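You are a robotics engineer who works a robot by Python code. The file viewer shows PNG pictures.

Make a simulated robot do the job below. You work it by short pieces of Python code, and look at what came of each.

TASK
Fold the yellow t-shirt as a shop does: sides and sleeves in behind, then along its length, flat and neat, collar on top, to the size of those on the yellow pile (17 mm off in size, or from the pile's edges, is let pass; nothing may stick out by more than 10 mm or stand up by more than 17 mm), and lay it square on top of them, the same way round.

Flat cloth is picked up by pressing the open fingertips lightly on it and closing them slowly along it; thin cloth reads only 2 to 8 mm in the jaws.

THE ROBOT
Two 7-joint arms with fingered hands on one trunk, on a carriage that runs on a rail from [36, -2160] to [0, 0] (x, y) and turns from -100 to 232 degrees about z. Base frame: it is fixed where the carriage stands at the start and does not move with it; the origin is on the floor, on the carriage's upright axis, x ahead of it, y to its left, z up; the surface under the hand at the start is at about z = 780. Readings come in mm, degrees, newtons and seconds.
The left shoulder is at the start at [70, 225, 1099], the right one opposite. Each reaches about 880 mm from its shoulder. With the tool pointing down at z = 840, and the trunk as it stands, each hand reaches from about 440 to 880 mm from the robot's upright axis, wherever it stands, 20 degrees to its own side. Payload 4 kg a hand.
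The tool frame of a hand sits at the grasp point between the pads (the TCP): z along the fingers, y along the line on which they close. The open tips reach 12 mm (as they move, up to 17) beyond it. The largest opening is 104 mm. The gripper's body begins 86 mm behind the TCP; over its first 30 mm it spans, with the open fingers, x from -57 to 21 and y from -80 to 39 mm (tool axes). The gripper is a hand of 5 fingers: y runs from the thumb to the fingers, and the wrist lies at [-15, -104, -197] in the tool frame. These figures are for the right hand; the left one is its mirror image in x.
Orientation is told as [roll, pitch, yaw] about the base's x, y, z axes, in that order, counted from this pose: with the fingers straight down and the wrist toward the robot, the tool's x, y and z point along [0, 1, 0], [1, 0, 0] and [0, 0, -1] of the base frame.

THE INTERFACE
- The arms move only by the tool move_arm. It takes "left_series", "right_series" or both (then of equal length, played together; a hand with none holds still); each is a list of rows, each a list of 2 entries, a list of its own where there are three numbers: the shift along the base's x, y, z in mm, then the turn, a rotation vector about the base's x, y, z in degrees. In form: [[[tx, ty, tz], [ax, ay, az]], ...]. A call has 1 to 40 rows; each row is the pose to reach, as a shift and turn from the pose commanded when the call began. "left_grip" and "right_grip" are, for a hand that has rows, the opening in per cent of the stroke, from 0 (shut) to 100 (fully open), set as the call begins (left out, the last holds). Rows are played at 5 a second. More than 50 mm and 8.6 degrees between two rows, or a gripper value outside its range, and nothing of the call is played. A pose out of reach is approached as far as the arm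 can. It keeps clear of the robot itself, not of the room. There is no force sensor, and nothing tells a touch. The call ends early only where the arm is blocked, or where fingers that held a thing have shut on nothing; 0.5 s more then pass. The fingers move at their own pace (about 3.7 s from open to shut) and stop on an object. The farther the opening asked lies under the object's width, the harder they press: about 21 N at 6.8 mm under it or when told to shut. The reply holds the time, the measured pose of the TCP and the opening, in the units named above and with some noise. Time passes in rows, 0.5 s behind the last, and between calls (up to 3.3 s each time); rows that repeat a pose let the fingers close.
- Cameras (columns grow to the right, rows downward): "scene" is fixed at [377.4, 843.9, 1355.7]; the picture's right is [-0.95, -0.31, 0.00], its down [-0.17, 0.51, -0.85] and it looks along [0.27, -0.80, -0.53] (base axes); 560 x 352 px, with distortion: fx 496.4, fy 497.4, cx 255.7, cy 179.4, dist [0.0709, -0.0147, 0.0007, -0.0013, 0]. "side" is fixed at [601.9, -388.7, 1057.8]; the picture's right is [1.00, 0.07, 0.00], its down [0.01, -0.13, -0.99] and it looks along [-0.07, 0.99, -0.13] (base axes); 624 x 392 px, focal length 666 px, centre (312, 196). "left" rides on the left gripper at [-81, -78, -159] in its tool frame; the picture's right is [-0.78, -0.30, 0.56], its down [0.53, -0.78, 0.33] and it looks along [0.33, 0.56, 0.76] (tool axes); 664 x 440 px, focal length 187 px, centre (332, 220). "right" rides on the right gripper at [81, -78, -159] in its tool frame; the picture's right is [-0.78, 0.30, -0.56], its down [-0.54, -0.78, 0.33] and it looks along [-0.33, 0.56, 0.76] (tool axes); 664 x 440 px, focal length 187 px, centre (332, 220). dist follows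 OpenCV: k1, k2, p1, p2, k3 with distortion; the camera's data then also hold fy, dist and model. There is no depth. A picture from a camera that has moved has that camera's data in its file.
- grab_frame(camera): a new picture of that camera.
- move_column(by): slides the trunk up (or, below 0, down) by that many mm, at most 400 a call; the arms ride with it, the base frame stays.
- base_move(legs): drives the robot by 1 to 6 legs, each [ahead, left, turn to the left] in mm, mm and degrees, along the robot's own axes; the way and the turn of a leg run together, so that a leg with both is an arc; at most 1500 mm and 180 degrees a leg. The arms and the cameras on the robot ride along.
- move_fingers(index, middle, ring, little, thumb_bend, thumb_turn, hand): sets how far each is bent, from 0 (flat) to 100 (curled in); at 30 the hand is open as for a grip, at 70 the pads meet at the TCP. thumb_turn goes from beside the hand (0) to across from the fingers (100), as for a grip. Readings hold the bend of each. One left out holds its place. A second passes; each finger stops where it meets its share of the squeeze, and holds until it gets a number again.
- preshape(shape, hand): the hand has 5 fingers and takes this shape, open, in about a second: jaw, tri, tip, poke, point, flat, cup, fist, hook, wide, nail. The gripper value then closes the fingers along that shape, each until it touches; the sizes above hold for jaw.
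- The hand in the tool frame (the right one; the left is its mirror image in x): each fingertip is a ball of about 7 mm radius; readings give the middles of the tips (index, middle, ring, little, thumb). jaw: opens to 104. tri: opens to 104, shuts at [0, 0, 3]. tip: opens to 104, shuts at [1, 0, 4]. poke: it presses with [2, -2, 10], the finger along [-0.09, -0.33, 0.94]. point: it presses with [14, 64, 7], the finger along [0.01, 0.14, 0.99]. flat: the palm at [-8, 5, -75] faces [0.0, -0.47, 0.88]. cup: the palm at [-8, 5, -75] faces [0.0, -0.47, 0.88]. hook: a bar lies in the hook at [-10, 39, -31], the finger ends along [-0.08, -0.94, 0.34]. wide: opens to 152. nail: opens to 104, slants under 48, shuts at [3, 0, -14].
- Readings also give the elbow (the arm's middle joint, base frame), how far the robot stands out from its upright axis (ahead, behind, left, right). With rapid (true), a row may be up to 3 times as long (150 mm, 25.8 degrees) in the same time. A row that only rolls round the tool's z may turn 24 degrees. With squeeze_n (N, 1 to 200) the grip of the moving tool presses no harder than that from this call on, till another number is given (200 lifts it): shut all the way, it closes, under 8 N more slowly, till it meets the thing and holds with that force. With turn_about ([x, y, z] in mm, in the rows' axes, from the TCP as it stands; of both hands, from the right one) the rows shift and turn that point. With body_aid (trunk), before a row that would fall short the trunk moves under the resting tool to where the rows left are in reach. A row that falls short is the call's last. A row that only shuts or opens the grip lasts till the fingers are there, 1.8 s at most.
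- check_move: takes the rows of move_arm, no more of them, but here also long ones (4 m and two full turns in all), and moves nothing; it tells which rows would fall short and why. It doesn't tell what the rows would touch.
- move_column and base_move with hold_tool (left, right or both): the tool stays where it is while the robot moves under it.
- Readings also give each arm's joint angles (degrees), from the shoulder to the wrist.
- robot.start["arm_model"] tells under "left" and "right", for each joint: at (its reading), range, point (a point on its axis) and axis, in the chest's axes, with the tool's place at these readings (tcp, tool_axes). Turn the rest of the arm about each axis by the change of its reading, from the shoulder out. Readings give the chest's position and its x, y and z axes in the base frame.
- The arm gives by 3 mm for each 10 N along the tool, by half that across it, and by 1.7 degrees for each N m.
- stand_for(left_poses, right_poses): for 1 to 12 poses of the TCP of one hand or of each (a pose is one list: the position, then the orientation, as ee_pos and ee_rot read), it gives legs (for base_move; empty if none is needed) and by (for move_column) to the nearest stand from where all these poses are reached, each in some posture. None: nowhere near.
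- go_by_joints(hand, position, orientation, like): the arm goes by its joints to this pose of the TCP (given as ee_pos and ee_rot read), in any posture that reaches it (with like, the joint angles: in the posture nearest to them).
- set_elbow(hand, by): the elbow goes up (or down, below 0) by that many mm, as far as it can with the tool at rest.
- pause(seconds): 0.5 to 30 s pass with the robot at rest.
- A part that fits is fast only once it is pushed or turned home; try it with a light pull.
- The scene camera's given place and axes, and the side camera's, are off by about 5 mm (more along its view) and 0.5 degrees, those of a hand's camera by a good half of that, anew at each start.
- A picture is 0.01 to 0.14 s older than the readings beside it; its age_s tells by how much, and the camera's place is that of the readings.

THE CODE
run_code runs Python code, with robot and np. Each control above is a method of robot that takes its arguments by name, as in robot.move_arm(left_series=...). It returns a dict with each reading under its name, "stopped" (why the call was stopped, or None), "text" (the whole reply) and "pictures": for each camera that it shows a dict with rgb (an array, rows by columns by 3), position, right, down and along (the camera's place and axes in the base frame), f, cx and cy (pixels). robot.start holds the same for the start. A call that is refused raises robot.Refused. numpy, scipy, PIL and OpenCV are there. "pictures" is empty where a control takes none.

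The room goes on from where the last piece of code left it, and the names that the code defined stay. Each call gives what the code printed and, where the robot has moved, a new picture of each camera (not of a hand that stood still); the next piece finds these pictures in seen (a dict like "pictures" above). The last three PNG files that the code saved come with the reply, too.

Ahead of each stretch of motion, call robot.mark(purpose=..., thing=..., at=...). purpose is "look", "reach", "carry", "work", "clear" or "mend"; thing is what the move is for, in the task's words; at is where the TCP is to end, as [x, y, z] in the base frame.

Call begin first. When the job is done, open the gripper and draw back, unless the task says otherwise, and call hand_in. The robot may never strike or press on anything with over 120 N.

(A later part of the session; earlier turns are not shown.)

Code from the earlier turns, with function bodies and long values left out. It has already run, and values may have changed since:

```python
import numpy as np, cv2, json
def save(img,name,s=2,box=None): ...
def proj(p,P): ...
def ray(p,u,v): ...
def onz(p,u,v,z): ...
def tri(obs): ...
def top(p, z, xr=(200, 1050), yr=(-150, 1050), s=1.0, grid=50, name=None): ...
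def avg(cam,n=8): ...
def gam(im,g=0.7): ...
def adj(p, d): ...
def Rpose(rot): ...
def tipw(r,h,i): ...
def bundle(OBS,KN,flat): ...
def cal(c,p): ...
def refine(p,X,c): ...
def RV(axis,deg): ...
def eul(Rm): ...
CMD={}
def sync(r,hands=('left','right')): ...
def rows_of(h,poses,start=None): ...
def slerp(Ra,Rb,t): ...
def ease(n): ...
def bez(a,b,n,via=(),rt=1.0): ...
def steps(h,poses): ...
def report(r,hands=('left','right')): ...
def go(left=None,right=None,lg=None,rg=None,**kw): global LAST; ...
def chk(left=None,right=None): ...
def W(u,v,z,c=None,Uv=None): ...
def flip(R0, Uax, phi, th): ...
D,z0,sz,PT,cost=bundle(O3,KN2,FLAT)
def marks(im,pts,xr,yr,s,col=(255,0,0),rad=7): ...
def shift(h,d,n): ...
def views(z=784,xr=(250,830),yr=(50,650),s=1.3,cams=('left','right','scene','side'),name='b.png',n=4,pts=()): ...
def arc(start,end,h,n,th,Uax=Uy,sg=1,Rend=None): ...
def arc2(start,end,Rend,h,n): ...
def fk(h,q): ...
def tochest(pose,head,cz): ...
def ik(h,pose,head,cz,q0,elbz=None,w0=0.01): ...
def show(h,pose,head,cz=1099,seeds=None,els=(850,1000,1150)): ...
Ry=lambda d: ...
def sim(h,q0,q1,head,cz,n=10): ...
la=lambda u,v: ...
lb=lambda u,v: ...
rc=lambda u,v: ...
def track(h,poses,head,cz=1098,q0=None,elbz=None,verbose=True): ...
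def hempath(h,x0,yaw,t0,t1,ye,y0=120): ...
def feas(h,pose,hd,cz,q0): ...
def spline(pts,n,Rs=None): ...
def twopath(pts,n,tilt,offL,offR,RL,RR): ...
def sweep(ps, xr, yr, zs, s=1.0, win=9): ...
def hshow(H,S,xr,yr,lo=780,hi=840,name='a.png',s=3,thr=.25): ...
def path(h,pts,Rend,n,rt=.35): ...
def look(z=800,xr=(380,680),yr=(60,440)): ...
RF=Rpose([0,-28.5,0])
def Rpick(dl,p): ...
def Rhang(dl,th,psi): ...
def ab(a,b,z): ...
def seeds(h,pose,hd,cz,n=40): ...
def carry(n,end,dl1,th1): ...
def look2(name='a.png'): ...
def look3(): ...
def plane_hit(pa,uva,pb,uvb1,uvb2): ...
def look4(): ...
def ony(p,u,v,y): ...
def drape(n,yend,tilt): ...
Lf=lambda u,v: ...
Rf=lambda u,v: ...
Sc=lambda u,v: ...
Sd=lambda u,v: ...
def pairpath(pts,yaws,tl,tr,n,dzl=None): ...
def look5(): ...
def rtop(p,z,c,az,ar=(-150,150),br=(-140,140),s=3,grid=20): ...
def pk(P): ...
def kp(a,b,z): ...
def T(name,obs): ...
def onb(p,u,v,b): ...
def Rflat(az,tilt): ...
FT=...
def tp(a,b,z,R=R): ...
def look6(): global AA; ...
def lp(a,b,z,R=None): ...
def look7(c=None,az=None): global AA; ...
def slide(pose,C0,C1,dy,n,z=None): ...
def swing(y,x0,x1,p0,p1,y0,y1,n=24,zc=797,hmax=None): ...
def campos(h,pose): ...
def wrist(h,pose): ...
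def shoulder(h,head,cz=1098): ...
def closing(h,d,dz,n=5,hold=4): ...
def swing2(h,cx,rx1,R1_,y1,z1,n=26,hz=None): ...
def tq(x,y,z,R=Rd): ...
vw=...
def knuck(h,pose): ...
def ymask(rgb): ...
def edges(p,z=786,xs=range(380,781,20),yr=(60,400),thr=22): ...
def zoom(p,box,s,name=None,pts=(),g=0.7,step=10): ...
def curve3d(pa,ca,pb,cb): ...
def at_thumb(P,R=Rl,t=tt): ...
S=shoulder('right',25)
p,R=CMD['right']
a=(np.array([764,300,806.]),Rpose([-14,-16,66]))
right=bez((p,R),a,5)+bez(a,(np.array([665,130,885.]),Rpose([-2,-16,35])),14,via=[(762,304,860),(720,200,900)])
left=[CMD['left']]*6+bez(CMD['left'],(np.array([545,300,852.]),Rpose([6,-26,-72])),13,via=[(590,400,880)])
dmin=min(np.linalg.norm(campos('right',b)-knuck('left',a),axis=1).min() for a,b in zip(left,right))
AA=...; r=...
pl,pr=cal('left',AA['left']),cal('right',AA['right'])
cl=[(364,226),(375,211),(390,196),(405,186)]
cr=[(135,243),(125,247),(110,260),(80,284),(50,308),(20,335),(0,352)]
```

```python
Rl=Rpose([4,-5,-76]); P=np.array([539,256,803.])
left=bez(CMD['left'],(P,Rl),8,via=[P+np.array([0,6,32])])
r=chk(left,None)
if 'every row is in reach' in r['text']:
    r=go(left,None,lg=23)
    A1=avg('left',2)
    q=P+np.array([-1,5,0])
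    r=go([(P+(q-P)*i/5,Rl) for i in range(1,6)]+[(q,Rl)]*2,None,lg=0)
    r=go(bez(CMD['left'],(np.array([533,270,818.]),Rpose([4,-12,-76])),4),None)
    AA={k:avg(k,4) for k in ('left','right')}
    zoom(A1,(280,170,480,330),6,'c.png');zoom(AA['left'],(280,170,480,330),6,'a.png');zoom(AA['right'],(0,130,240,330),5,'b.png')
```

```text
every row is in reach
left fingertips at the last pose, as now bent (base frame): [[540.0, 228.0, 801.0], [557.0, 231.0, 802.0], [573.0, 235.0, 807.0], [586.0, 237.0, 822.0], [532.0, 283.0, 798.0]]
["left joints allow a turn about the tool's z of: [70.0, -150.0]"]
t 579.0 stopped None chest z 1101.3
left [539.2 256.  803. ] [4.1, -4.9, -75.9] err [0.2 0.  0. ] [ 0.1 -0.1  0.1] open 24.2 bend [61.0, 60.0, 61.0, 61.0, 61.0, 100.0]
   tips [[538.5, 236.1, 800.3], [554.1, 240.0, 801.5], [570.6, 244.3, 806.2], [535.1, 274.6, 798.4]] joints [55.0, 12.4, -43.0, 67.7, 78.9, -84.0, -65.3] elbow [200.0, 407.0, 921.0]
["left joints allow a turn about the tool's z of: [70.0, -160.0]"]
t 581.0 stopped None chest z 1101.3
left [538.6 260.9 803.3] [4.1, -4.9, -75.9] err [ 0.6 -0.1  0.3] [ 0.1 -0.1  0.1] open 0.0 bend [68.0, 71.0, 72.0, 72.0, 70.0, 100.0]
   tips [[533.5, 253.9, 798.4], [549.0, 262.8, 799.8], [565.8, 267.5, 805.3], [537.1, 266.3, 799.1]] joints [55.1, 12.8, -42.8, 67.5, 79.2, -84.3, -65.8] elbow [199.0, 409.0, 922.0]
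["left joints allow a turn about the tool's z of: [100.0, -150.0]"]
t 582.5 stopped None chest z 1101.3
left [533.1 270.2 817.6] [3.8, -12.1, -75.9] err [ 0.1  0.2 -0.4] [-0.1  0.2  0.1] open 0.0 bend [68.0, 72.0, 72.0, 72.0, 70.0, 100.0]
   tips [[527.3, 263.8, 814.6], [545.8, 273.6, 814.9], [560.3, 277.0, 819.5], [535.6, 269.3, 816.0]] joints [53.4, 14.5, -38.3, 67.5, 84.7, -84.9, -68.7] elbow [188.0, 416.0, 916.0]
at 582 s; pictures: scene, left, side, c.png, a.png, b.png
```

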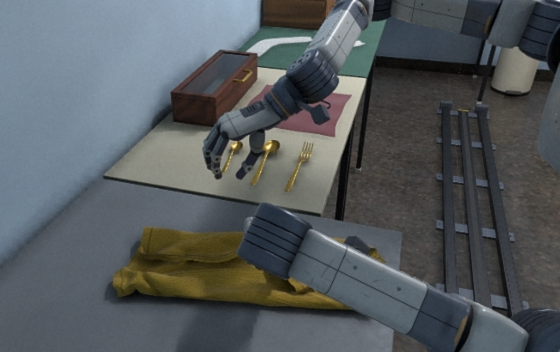

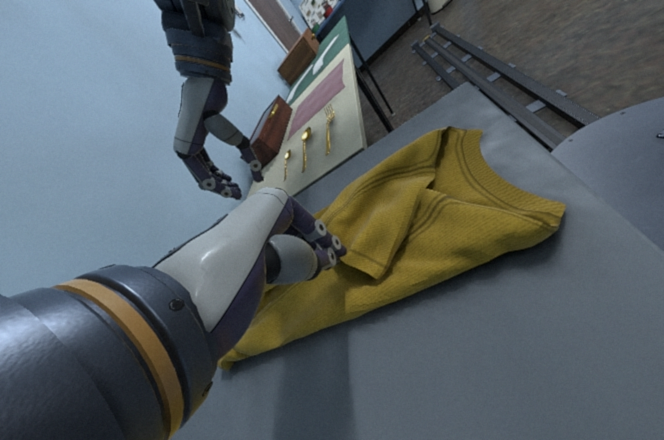

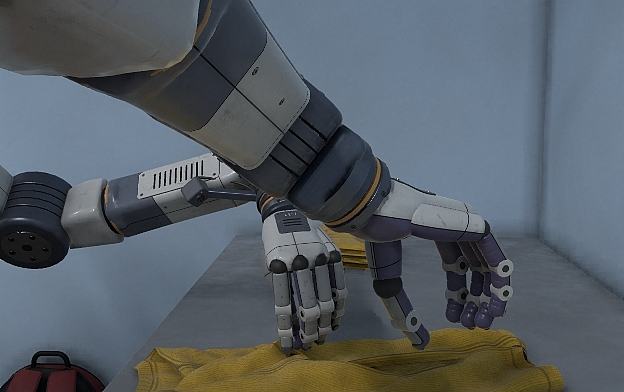

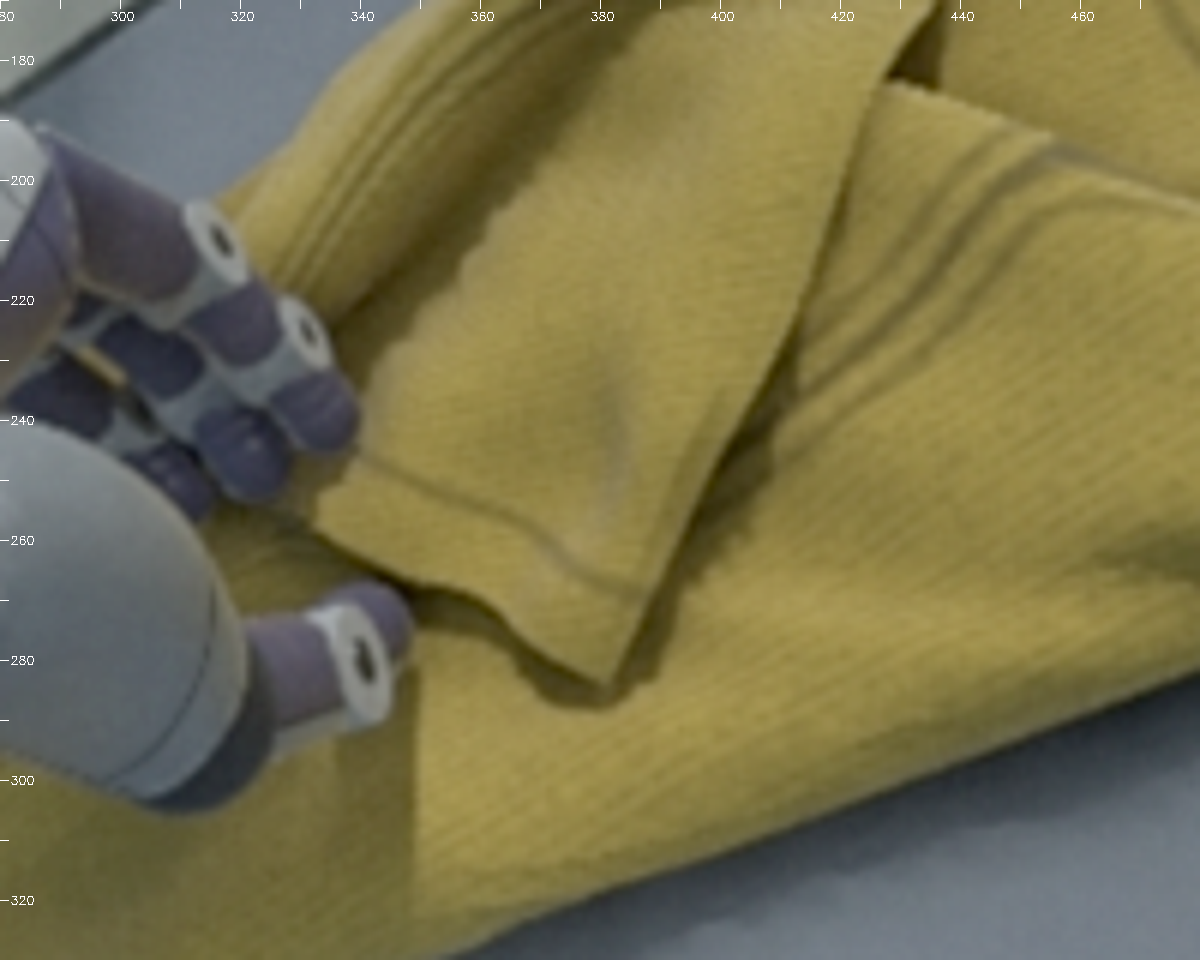

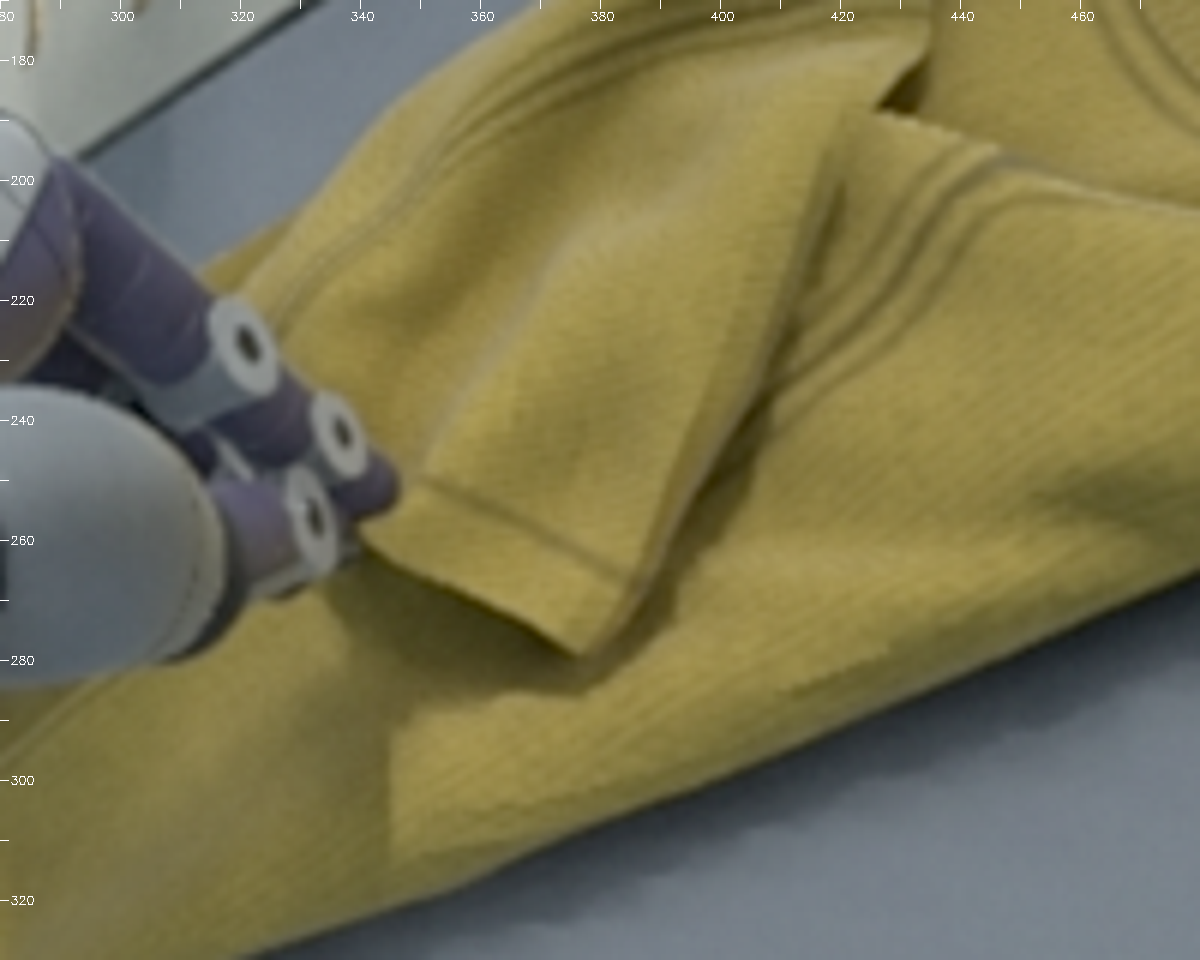

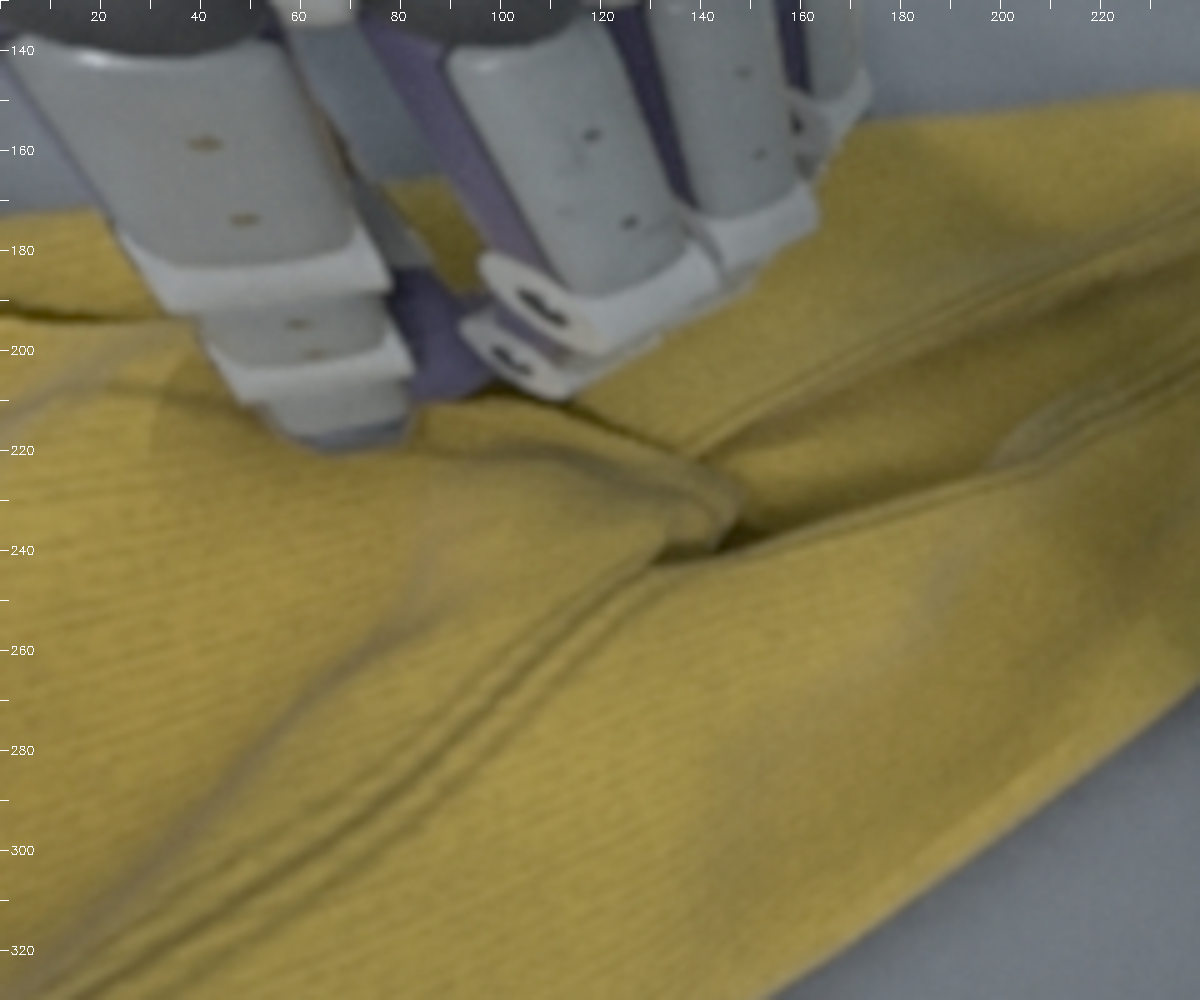

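```python
r=go(bez(CMD['left'],(np.array([524,287,806.]),Rpose([4,-20,-74])),6,via=[(527,284,818)]),None)
AA={k:avg(k,4) for k in ('left','right','side')}
vw(792,(320,820),(80,420),2,('left','right'),'b.png')
zoom(AA['left'],(280,120,560,360),4,'a.png');
```

```text
["left joints allow a turn about the tool's z of: [100.0, -160.0]"]
t 584.0 stopped None chest z 1101.3
left [524.2 287.  806.1] [4.0, -20.1, -74.2] err [0.2 0.  0.1] [-0.1 -0.  -0.2] open 0.0 bend [68.0, 71.0, 72.0, 72.0, 70.0, 100.0]
   tips [[518.1, 279.8, 804.2], [537.2, 289.7, 803.0], [551.1, 294.9, 808.1], [527.1, 285.3, 805.0]] joints [48.7, 16.6, -33.3, 66.8, 89.9, -83.5, -73.8] elbow [166.0, 421.0, 897.0]
at 584 s; pictures: scene, left, side, b.png, a.png
```

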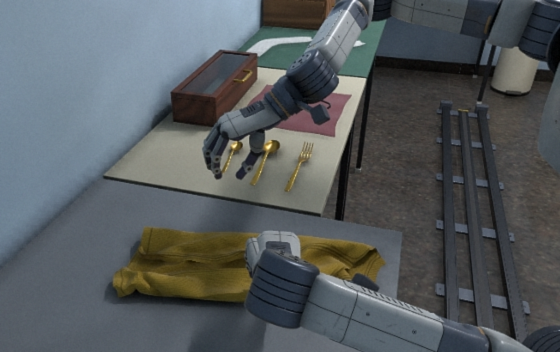

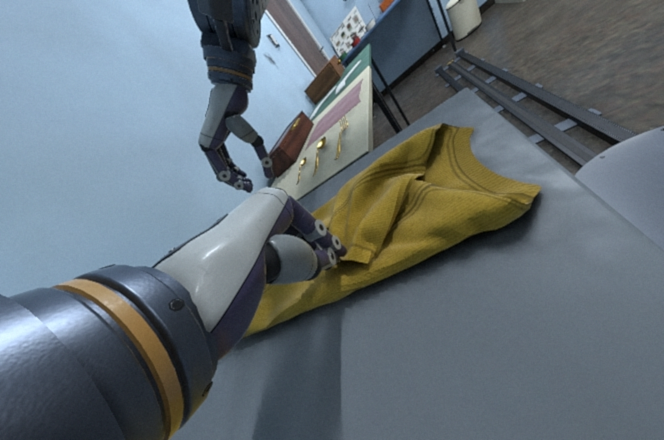

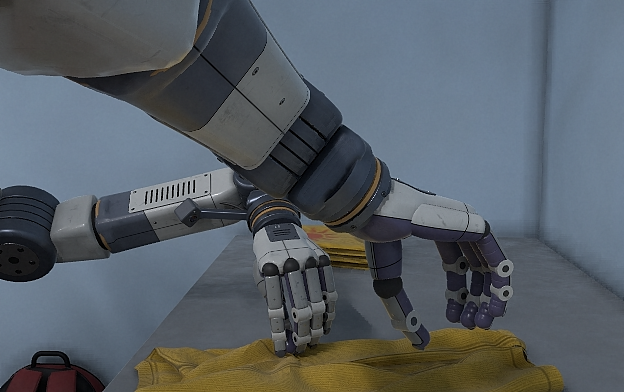

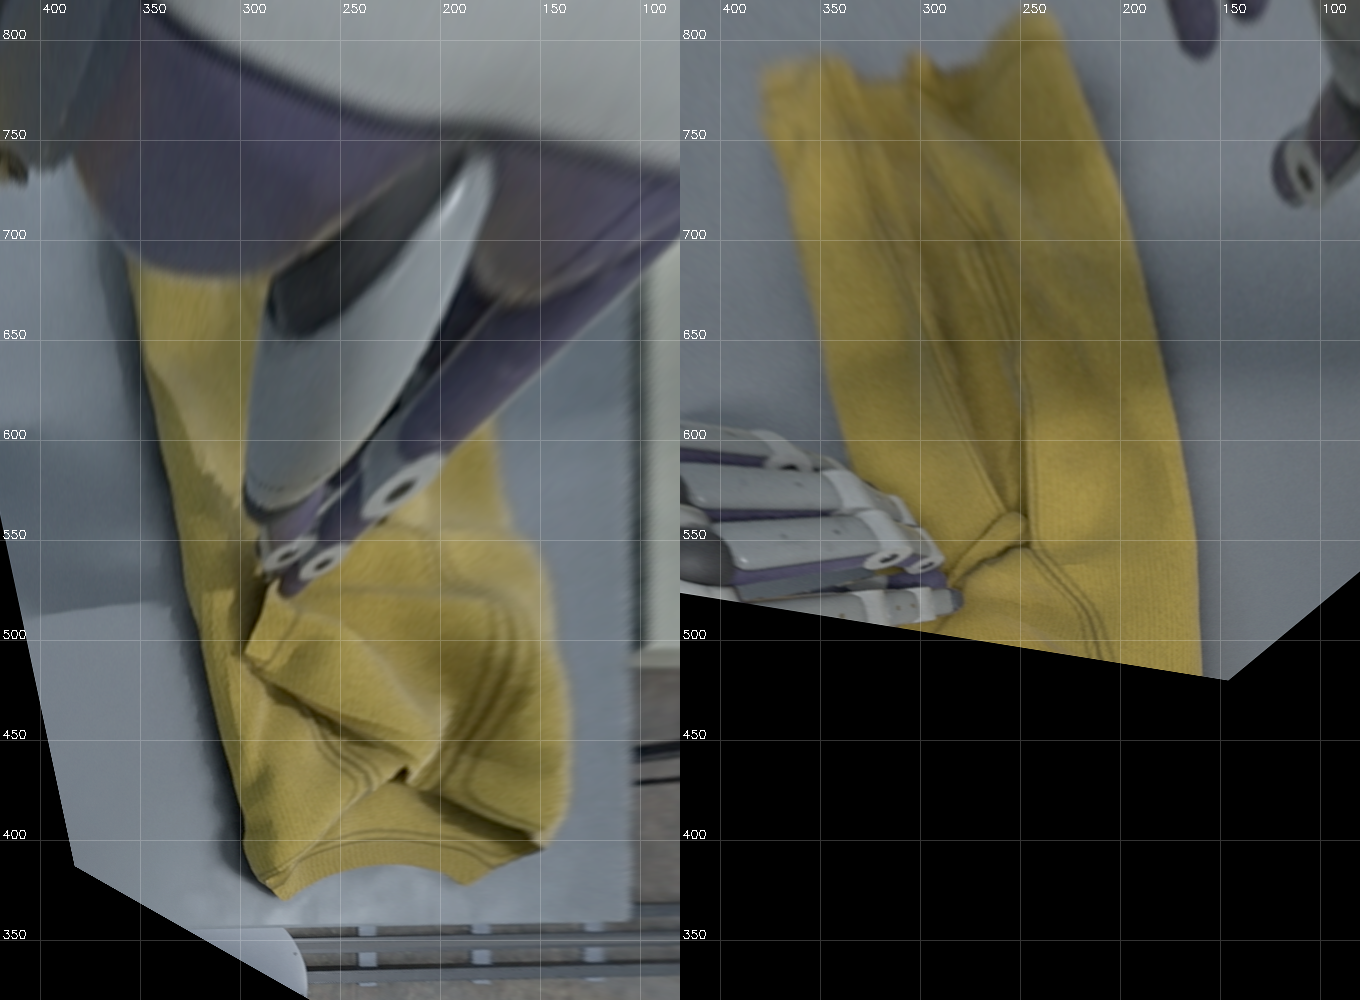

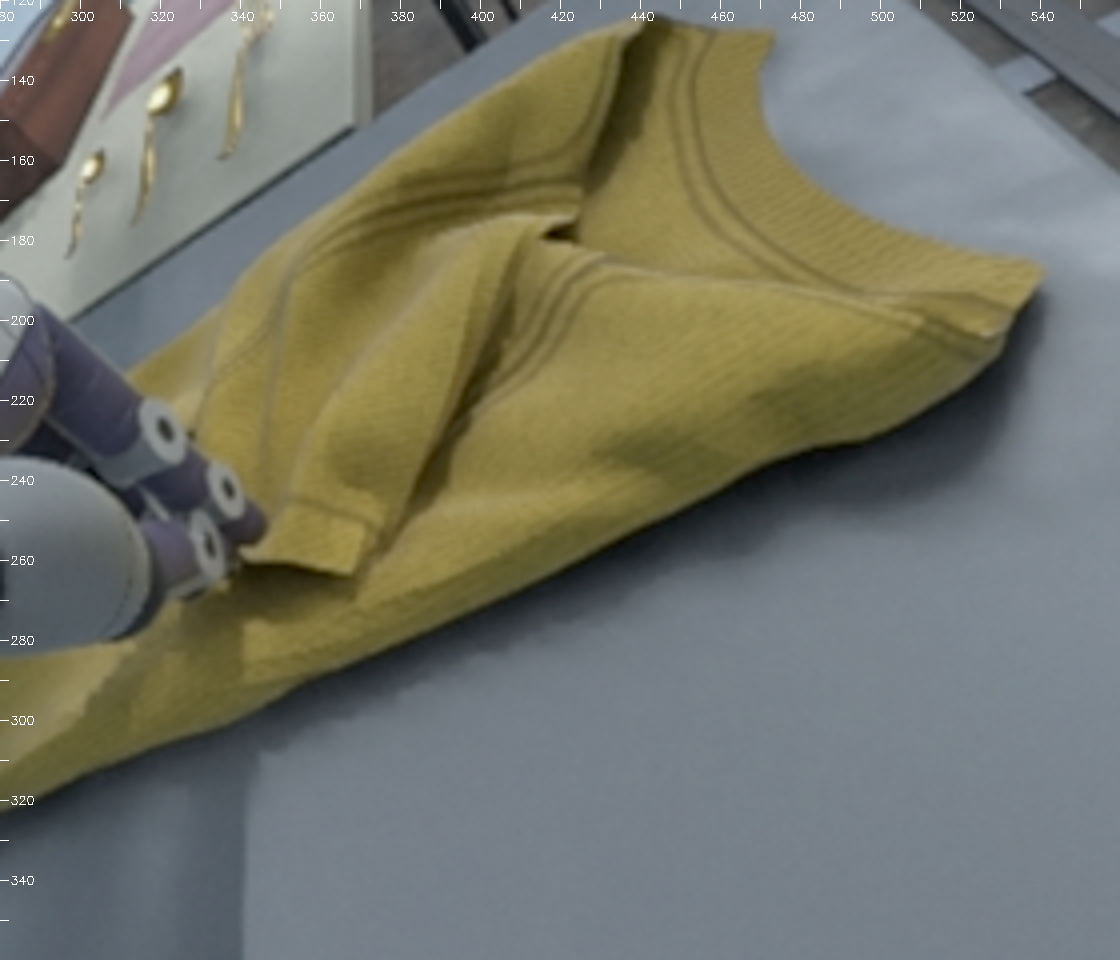

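```python
print(eul(RF) if not isinstance(RF,dict) else RF); print(PT)
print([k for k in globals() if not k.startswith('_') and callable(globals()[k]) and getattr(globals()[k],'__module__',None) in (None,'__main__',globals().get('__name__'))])
import linecache
ks=[k for k in linecache.cache if 'Rflat' in ''.join(linecache.cache[k][2]) ] if linecache.cache else []
print(ks)
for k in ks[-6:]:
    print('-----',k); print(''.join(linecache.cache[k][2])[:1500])
```

```text
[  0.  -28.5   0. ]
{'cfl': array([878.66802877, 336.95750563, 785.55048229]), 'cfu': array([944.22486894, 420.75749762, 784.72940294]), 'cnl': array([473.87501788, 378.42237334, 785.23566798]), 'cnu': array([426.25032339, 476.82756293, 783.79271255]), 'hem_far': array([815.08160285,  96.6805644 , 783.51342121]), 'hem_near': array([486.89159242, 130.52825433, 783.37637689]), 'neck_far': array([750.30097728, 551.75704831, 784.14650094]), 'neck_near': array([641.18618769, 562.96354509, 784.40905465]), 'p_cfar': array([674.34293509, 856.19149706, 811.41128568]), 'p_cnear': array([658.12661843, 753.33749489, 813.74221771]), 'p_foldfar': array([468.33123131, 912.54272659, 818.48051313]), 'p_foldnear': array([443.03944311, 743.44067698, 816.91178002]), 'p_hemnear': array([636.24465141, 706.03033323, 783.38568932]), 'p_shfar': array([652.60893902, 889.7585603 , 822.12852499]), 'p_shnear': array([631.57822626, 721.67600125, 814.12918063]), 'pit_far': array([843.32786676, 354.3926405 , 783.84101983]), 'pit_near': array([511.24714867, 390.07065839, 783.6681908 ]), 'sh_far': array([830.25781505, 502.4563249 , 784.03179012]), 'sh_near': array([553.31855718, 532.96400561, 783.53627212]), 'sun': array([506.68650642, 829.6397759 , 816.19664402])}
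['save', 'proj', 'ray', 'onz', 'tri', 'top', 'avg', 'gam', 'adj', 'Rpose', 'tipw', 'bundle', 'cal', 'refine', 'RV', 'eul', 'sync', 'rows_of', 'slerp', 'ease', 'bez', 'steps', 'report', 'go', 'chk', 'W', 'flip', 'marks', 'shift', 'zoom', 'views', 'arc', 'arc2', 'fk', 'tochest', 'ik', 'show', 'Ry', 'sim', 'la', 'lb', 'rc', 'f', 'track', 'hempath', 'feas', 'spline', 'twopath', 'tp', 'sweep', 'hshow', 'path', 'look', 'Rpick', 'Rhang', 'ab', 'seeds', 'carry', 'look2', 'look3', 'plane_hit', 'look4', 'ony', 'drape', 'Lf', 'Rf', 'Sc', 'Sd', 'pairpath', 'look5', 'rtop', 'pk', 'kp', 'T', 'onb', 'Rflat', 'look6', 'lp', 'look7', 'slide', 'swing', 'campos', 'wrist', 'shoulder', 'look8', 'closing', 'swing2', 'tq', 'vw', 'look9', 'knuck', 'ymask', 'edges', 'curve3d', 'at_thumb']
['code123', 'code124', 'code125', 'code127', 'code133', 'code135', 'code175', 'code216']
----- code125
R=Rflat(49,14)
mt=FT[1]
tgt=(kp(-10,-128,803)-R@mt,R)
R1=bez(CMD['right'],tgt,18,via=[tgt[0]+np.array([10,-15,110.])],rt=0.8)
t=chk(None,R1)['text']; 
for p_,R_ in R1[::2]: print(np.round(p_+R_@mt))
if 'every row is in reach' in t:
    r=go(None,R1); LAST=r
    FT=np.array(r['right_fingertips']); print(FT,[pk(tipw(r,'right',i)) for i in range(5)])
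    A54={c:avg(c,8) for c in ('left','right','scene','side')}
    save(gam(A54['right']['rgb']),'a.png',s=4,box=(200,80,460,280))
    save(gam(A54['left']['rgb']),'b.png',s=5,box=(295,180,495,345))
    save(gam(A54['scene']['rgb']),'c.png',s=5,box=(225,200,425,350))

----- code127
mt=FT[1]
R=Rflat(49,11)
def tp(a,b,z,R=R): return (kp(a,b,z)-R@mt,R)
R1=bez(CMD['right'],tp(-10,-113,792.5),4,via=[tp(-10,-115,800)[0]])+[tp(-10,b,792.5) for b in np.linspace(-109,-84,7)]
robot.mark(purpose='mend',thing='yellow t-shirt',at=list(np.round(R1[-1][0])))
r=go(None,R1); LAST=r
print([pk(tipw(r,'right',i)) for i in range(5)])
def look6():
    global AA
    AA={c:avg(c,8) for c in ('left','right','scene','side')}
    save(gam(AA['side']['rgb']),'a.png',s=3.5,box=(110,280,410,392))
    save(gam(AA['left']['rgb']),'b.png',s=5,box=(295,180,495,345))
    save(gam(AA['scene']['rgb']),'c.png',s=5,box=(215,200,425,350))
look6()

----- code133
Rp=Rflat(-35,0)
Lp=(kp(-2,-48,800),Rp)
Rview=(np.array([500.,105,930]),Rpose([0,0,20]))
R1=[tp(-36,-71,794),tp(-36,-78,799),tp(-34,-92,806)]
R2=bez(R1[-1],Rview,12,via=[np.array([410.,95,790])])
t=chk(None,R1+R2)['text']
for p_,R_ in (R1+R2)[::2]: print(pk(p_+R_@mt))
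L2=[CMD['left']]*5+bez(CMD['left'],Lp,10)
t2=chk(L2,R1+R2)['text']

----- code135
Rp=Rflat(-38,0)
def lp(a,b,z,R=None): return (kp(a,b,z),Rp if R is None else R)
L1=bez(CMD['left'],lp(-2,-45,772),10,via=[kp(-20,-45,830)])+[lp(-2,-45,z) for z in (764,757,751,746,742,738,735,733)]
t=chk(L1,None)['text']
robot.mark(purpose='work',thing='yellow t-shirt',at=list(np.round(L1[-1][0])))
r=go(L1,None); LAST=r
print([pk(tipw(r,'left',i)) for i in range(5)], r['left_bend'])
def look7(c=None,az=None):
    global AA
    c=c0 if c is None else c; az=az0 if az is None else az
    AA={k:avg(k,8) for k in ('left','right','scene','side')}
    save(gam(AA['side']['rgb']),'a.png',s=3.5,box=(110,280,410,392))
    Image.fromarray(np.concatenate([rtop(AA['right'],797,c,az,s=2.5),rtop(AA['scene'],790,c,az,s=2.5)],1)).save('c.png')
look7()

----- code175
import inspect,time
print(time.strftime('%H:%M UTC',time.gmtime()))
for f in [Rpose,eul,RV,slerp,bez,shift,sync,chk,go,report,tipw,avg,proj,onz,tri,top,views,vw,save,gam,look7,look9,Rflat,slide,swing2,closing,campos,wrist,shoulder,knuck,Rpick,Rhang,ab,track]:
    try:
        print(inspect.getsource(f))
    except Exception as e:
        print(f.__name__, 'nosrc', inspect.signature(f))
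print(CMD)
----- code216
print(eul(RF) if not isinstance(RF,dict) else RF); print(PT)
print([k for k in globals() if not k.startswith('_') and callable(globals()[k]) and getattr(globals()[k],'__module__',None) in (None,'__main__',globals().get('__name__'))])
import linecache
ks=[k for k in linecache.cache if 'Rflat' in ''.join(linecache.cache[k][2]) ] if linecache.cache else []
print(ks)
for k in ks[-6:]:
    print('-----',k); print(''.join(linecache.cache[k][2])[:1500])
at 584 s; pictures: none, as the robot has not moved
```

```python
print(FT, (Rflat(0,0)@FT.T).T.round(1))
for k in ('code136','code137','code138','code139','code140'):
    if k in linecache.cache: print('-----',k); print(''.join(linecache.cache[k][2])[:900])
```

```text
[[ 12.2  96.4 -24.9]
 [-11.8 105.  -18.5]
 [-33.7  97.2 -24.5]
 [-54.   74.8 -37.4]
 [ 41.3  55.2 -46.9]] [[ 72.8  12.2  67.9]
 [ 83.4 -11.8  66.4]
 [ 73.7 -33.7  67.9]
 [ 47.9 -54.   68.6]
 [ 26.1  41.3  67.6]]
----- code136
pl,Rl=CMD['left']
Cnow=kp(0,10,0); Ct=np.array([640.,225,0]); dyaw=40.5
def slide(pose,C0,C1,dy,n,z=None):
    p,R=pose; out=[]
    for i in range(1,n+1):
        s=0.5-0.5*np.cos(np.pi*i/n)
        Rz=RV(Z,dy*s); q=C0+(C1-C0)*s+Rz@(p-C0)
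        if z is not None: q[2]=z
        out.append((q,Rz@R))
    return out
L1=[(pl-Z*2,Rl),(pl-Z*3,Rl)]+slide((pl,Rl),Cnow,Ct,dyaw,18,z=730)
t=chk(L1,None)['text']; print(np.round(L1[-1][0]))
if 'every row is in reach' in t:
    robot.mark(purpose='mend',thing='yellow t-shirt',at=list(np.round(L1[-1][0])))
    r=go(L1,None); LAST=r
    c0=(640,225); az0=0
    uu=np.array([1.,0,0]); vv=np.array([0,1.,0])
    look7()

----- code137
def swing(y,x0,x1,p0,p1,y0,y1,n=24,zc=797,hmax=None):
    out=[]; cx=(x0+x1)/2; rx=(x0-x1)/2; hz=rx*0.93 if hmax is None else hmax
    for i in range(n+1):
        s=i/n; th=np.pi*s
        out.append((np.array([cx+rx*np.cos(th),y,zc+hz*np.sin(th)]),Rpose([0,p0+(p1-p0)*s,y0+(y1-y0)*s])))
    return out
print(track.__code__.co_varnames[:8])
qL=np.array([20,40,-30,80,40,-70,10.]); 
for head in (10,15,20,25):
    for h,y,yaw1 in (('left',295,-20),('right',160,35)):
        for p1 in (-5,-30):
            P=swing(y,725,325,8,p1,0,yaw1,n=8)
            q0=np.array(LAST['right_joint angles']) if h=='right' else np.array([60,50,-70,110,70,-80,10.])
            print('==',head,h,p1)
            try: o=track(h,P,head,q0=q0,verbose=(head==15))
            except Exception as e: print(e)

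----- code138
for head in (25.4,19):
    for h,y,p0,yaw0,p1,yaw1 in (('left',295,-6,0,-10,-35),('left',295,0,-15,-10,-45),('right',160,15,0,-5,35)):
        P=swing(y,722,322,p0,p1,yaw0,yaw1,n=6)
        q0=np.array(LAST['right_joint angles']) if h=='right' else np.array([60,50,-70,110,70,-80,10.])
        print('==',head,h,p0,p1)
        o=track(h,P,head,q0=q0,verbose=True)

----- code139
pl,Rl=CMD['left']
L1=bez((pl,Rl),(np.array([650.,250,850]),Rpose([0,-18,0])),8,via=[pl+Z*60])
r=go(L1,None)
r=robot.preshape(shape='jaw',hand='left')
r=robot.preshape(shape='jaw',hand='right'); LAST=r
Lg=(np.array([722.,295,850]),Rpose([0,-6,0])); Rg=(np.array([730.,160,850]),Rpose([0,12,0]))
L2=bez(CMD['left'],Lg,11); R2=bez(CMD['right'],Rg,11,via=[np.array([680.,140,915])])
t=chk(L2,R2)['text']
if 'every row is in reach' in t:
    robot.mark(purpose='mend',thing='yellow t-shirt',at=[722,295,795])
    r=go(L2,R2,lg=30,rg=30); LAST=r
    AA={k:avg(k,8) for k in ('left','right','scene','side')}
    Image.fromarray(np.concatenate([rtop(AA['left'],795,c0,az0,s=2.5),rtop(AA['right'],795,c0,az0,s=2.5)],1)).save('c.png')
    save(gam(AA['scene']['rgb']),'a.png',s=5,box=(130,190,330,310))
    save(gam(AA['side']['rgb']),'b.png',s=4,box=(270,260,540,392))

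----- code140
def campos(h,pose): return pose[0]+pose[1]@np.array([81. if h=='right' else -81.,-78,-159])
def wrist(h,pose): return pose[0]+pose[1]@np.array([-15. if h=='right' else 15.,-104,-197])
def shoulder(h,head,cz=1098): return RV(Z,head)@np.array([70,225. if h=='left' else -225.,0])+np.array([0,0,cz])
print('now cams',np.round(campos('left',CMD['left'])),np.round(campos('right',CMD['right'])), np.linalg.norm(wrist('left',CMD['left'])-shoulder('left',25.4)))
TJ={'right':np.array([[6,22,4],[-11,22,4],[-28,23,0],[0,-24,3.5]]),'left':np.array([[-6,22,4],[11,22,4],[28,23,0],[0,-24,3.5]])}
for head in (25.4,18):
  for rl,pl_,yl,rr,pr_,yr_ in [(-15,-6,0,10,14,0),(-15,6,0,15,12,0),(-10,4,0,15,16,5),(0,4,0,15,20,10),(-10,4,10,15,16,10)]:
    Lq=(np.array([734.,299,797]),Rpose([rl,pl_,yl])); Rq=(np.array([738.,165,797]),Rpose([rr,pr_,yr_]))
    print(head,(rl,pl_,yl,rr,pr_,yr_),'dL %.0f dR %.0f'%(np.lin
at 584 s; pictures: none, as the robot has not moved
```

```python
pL,RL=CMD['left']
left=[(pL+np.array([0,0.6,1.2])*i,RL) for i in range(1,5)]
left+=bez(left[-1],(np.array([640,360,872.]),Rpose([2,-26,-25])),12,via=[(524,305,850),(580,350,885)])
right=[CMD['right']]*4+bez(CMD['right'],(np.array([700,190,872.]),Rpose([0,-26,36])),12)
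r=chk(left,right)
for a_,b in list(zip(left,right))[::3]:
    print(a_[0].round(),b[0].round(),np.linalg.norm(knuck('left',a_)[:,None]-knuck('right',b)[None],axis=2).min().round(),np.linalg.norm(campos('right',b)-knuck('left',a_),axis=1).min().round(),np.linalg.norm(campos('right',b)-campos('left',a_)).round())
FL=FT*np.array([-1,1,1])
PATS=[((700,346,-12),(728,213,36),726),((578,321,-14),(600,181,34),728),((452,300,-16),(470,162,32),730)]
for (lx,ly,la_),(rx,ry,ra),z in PATS:
    L=(np.array([lx,ly,z],float),Rflat(la_,0)); R_=(np.array([rx,ry,z],float),Rflat(ra,0))
    tl=L[0]+FL@L[1].T; tr=R_[0]+FT@R_[1].T
    print(np.linalg.norm(tl[:,None]-tr[None],axis=2).min().round(),np.linalg.norm(campos('left',L)-campos('right',R_)).round(),round(np.linalg.norm(wrist('left',L)-shoulder('left',25))),round(np.linalg.norm(wrist('right',R_)-S)),tl[:,:2].round().tolist(),tr[:,:2].round().tolist())
```

```text
every row is in reach
left fingertips at the last pose, as now bent (base frame): [[642.0, 350.0, 870.0], [647.0, 371.0, 869.0], [651.0, 385.0, 873.0], [654.0, 400.0, 885.0], [643.0, 360.0, 871.0]]
right fingertips at the last pose, as now bent (base frame): [[713.0, 207.0, 877.0], [723.0, 193.0, 877.0], [732.0, 178.0, 881.0], [738.0, 164.0, 893.0], [685.0, 179.0, 859.0]]
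[524. 288. 807.] [665. 130. 885.] 158.0 179.0 290.0
[524. 289. 811.] [665. 130. 885.] 158.0 178.0 291.0
[530. 302. 834.] [672. 142. 882.] 164.0 161.0 277.0
[560. 327. 861.] [682. 160. 878.] 166.0 156.0 250.0
[604. 350. 874.] [693. 178. 875.] 142.0 173.0 212.0
[640. 360. 872.] [700. 190. 872.] 125.0 188.0 178.0
39.0 105.0 629 562 [[769.0, 319.0], [784.0, 340.0], [779.0, 364.0], [758.0, 389.0], [717.0, 300.0]] [[780.0, 266.0], [802.0, 253.0], [807.0, 229.0], [798.0, 197.0], [725.0, 262.0]]
45.0 111.0 520 454 [[646.0, 292.0], [662.0, 312.0], [658.0, 336.0], [638.0, 362.0], [593.0, 275.0]] [[654.0, 232.0], [676.0, 218.0], [680.0, 194.0], [670.0, 163.0], [599.0, 230.0]]
42.0 109.0 416 370 [[519.0, 268.0], [535.0, 288.0], [532.0, 312.0], [513.0, 339.0], [466.0, 253.0]] [[525.0, 211.0], [547.0, 196.0], [550.0, 172.0], [539.0, 142.0], [470.0, 211.0]]
at 584 s; pictures: scene, side
```

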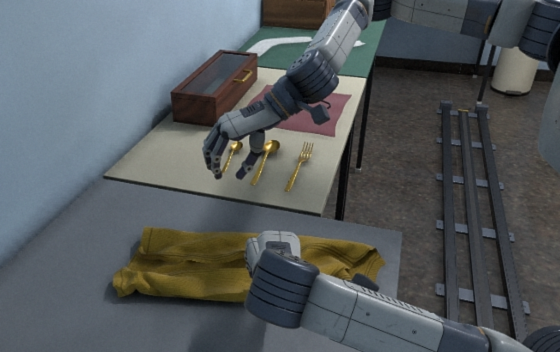

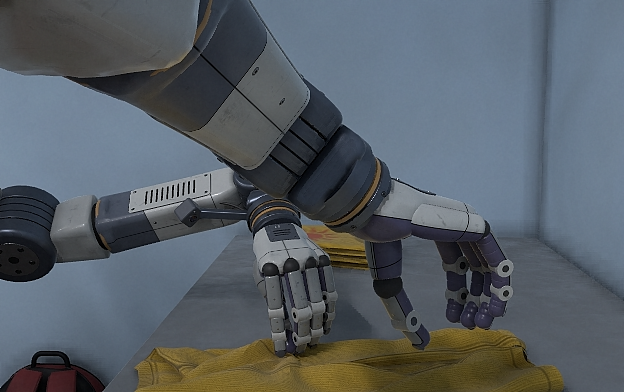

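```python
robot.mark(purpose='work',thing='long folds of the yellow t-shirt',at=[728,213,726])
r=go(left,right,lg=28)
r=robot.preshape(shape='flat',hand='left')
r=robot.preshape(shape='flat',hand='right'); LAST=r; report(r)
AA={k:avg(k,6) for k in ('left','right','side','scene')}
vw(788,(320,820),(80,420),1.8,('left','right','scene'),'b.png')
```

```text
["left joints allow a turn about the tool's z of: [60.0, -160.0]", "right joints allow a turn about the tool's z of: [160.0, -360.0]"]
t 587.8 stopped None chest z 1101.2
left [640.4 359.2 872.6] [2.3, -26.0, -25.4] err [ 0.4 -0.8  0.6] [ 0.2 -0.1 -0.3] open 31.1 bend [59.0, 59.0, 59.0, 59.0, 58.0, 100.0]
   tips [[657.3, 343.9, 878.3], [664.7, 359.6, 878.9], [670.1, 376.2, 883.4], [623.4, 367.6, 859.5]] joints [50.7, 15.3, -29.3, 70.8, 62.8, -54.1, -32.4] elbow [176.0, 419.0, 905.0]
right [700.3 190.6 871.9] [0.4, -26.1, 35.9] err [ 0.3  0.6 -0.1] [0.3 0.1 0.1] open 27.5 bend [60.0, 60.0, 59.0, 59.0, 59.0, 100.0]
   tips [[713.0, 208.0, 877.6], [723.5, 194.5, 877.7], [732.3, 179.2, 880.8], [685.8, 179.9, 859.6]] joints [89.1, 37.4, -105.4, 92.9, 21.1, -42.8, 84.8] elbow [495.0, -229.0, 1091.0]
t 589.6 stopped None chest z 1101.2
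left [639.9 359.3 872.5] [2.3, -26.0, -25.4] err [-0.1 -0.7  0.5] [ 0.2 -0.1 -0.3] open 96.0 bend [0.0, 0.0, 0.0, 0.0, 32.0, 0.0]
   tips [[703.2, 314.2, 936.5], [722.2, 331.4, 937.2], [721.7, 354.9, 936.1], [648.4, 306.6, 937.9]] joints [50.6, 15.4, -29.3, 70.9, 62.8, -54.0, -32.4] elbow [176.0, 419.0, 905.0]
right [700.3 190.5 872.2] [0.3, -26.1, 35.9] err [0.3 0.5 0.2] [0.3 0.1 0. ] open 96.0 bend [5.0, 2.0, 3.0, 8.0, 33.0, 12.0]
   tips [[753.4, 243.0, 928.8], [776.1, 231.4, 933.2], [782.2, 208.2, 932.7], [697.2, 243.3, 937.1]] joints [89.1, 37.4, -105.4, 93.0, 21.1, -42.8, 84.7] elbow [495.0, -229.0, 1091.0]
at 590 s; pictures: scene, right, left, side, b.png
```

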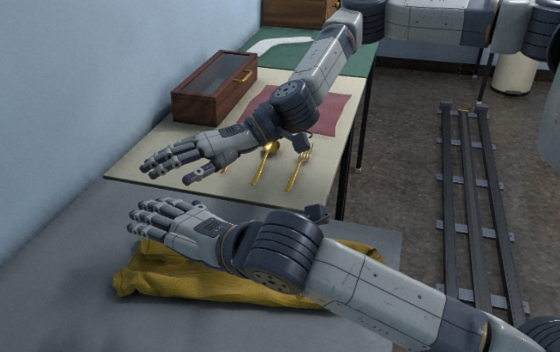

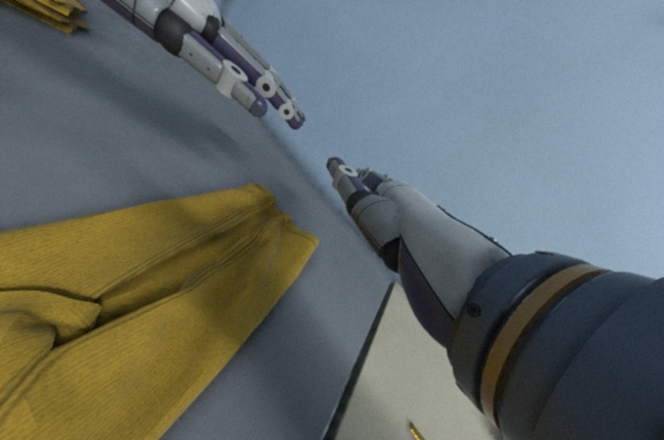

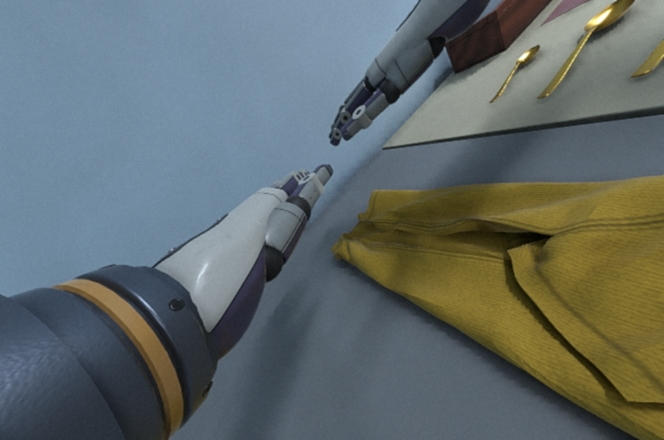

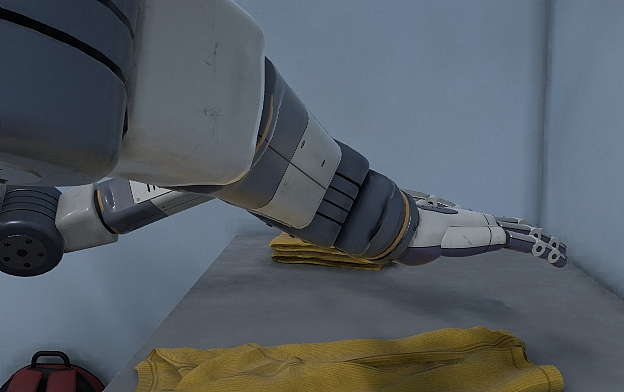

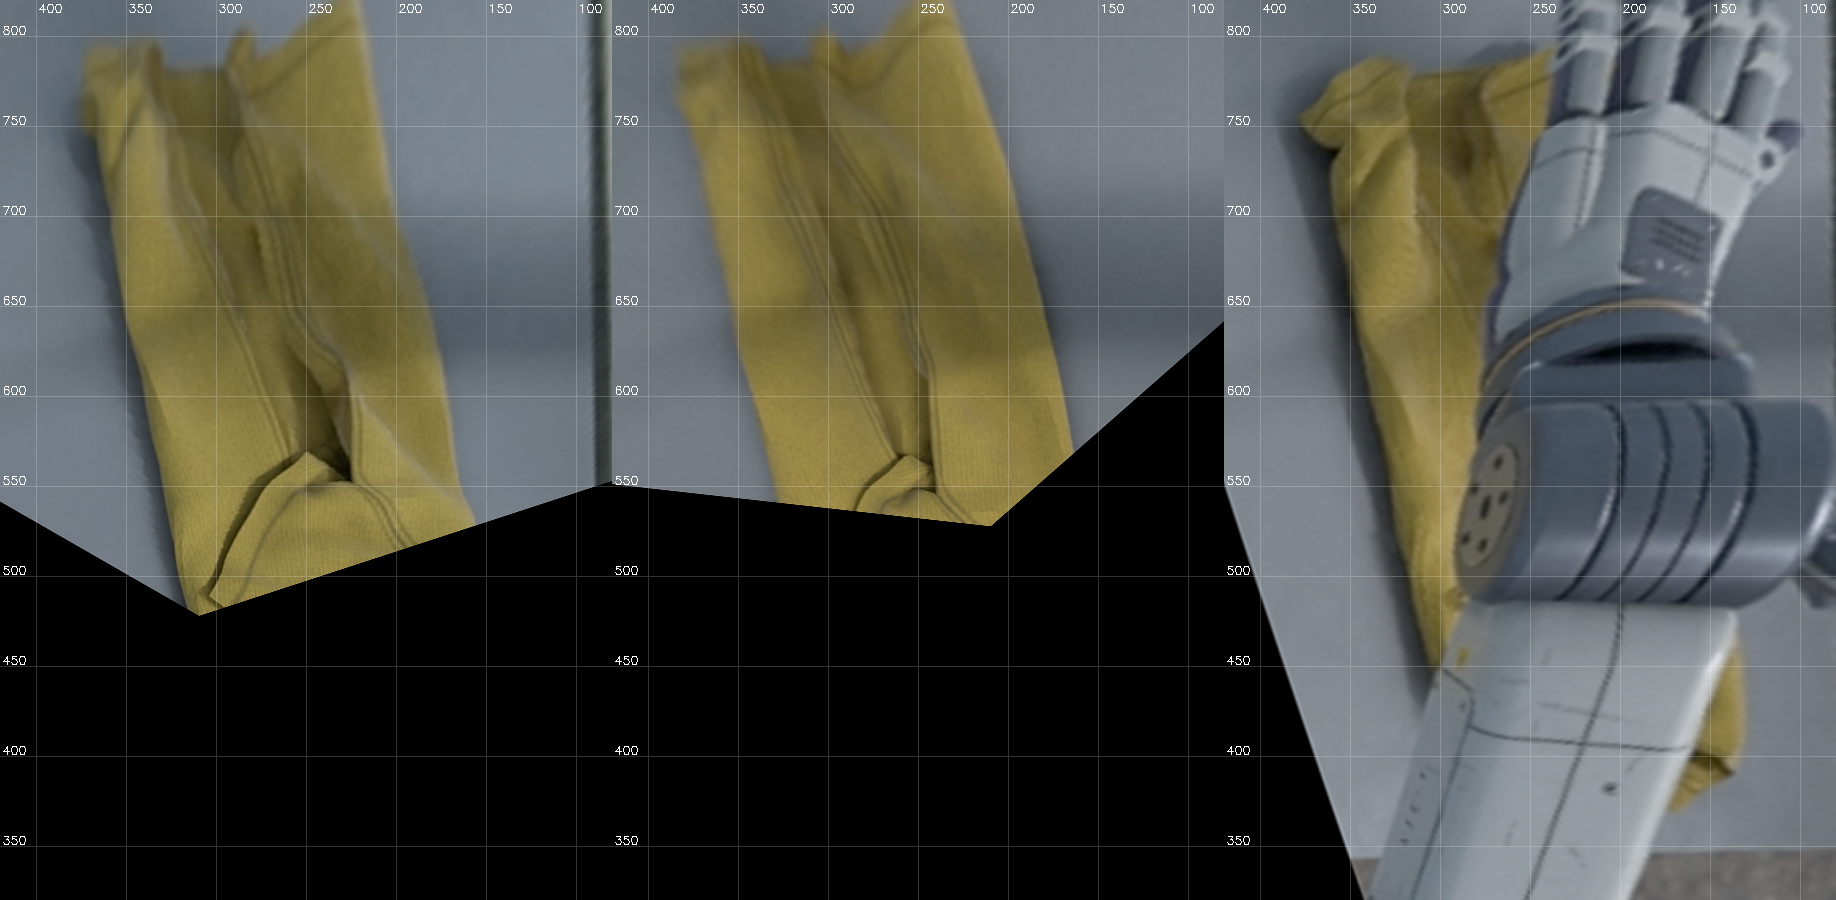

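```python
def fp(x,y,z,az): return (np.array([x,y,z],float),Rflat(az,0))
left=bez(CMD['left'],fp(700,350,762,-12),9); right=bez(CMD['right'],fp(734,211,762,36),9)
r=chk(left,right)
if 'every row is in reach' in r['text']:
    r=go(left,right)
```

```text
every row is in reach
left fingertips at the last pose, as now bent (base frame): [[769.0, 323.0, 829.0], [784.0, 343.0, 830.0], [779.0, 366.0, 828.0], [759.0, 393.0, 829.0], [717.0, 303.0, 830.0]]
right fingertips at the last pose, as now bent (base frame): [[785.0, 261.0, 823.0], [808.0, 250.0, 827.0], [813.0, 227.0, 826.0], [804.0, 195.0, 823.0], [728.0, 262.0, 829.0]]
["left joints allow a turn about the tool's z of: [30.0, -50.0]", "right joints allow a turn about the tool's z of: [120.0, -100.0]"]
t 591.9 stopped None chest z 1101.1
left [700.1 349.6 761.8] [0.0, -28.4, -11.9] err [ 0.1 -0.4 -0.2] [0.  0.1 0.1] open 96.0 bend [0.0, 0.0, 0.0, 0.0, 33.0, 0.0]
   tips [[769.4, 322.1, 829.4], [784.3, 343.0, 829.7], [778.8, 365.8, 827.4], [718.4, 304.0, 829.5]] joints [48.7, 4.3, -29.7, 49.1, 56.3, -32.3, -35.3] elbow [204.0, 361.0, 890.0]
right [734.3 210.9 762. ] [0.3, -28.6, 35.9] err [ 0.3 -0.1  0. ] [0.3 0.1 0. ] open 0.0 bend [0.0, 0.0, 0.0, 0.0, 70.0, 0.0]
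   tips [[786.2, 263.0, 828.9], [809.6, 252.5, 829.6], [814.2, 227.7, 830.0], [731.5, 260.2, 829.6]] joints [74.1, 29.2, -102.4, 73.8, 1.5, -33.5, 95.4] elbow [487.0, -186.0, 1013.0]
at 592 s; pictures: scene, right, left, side
```

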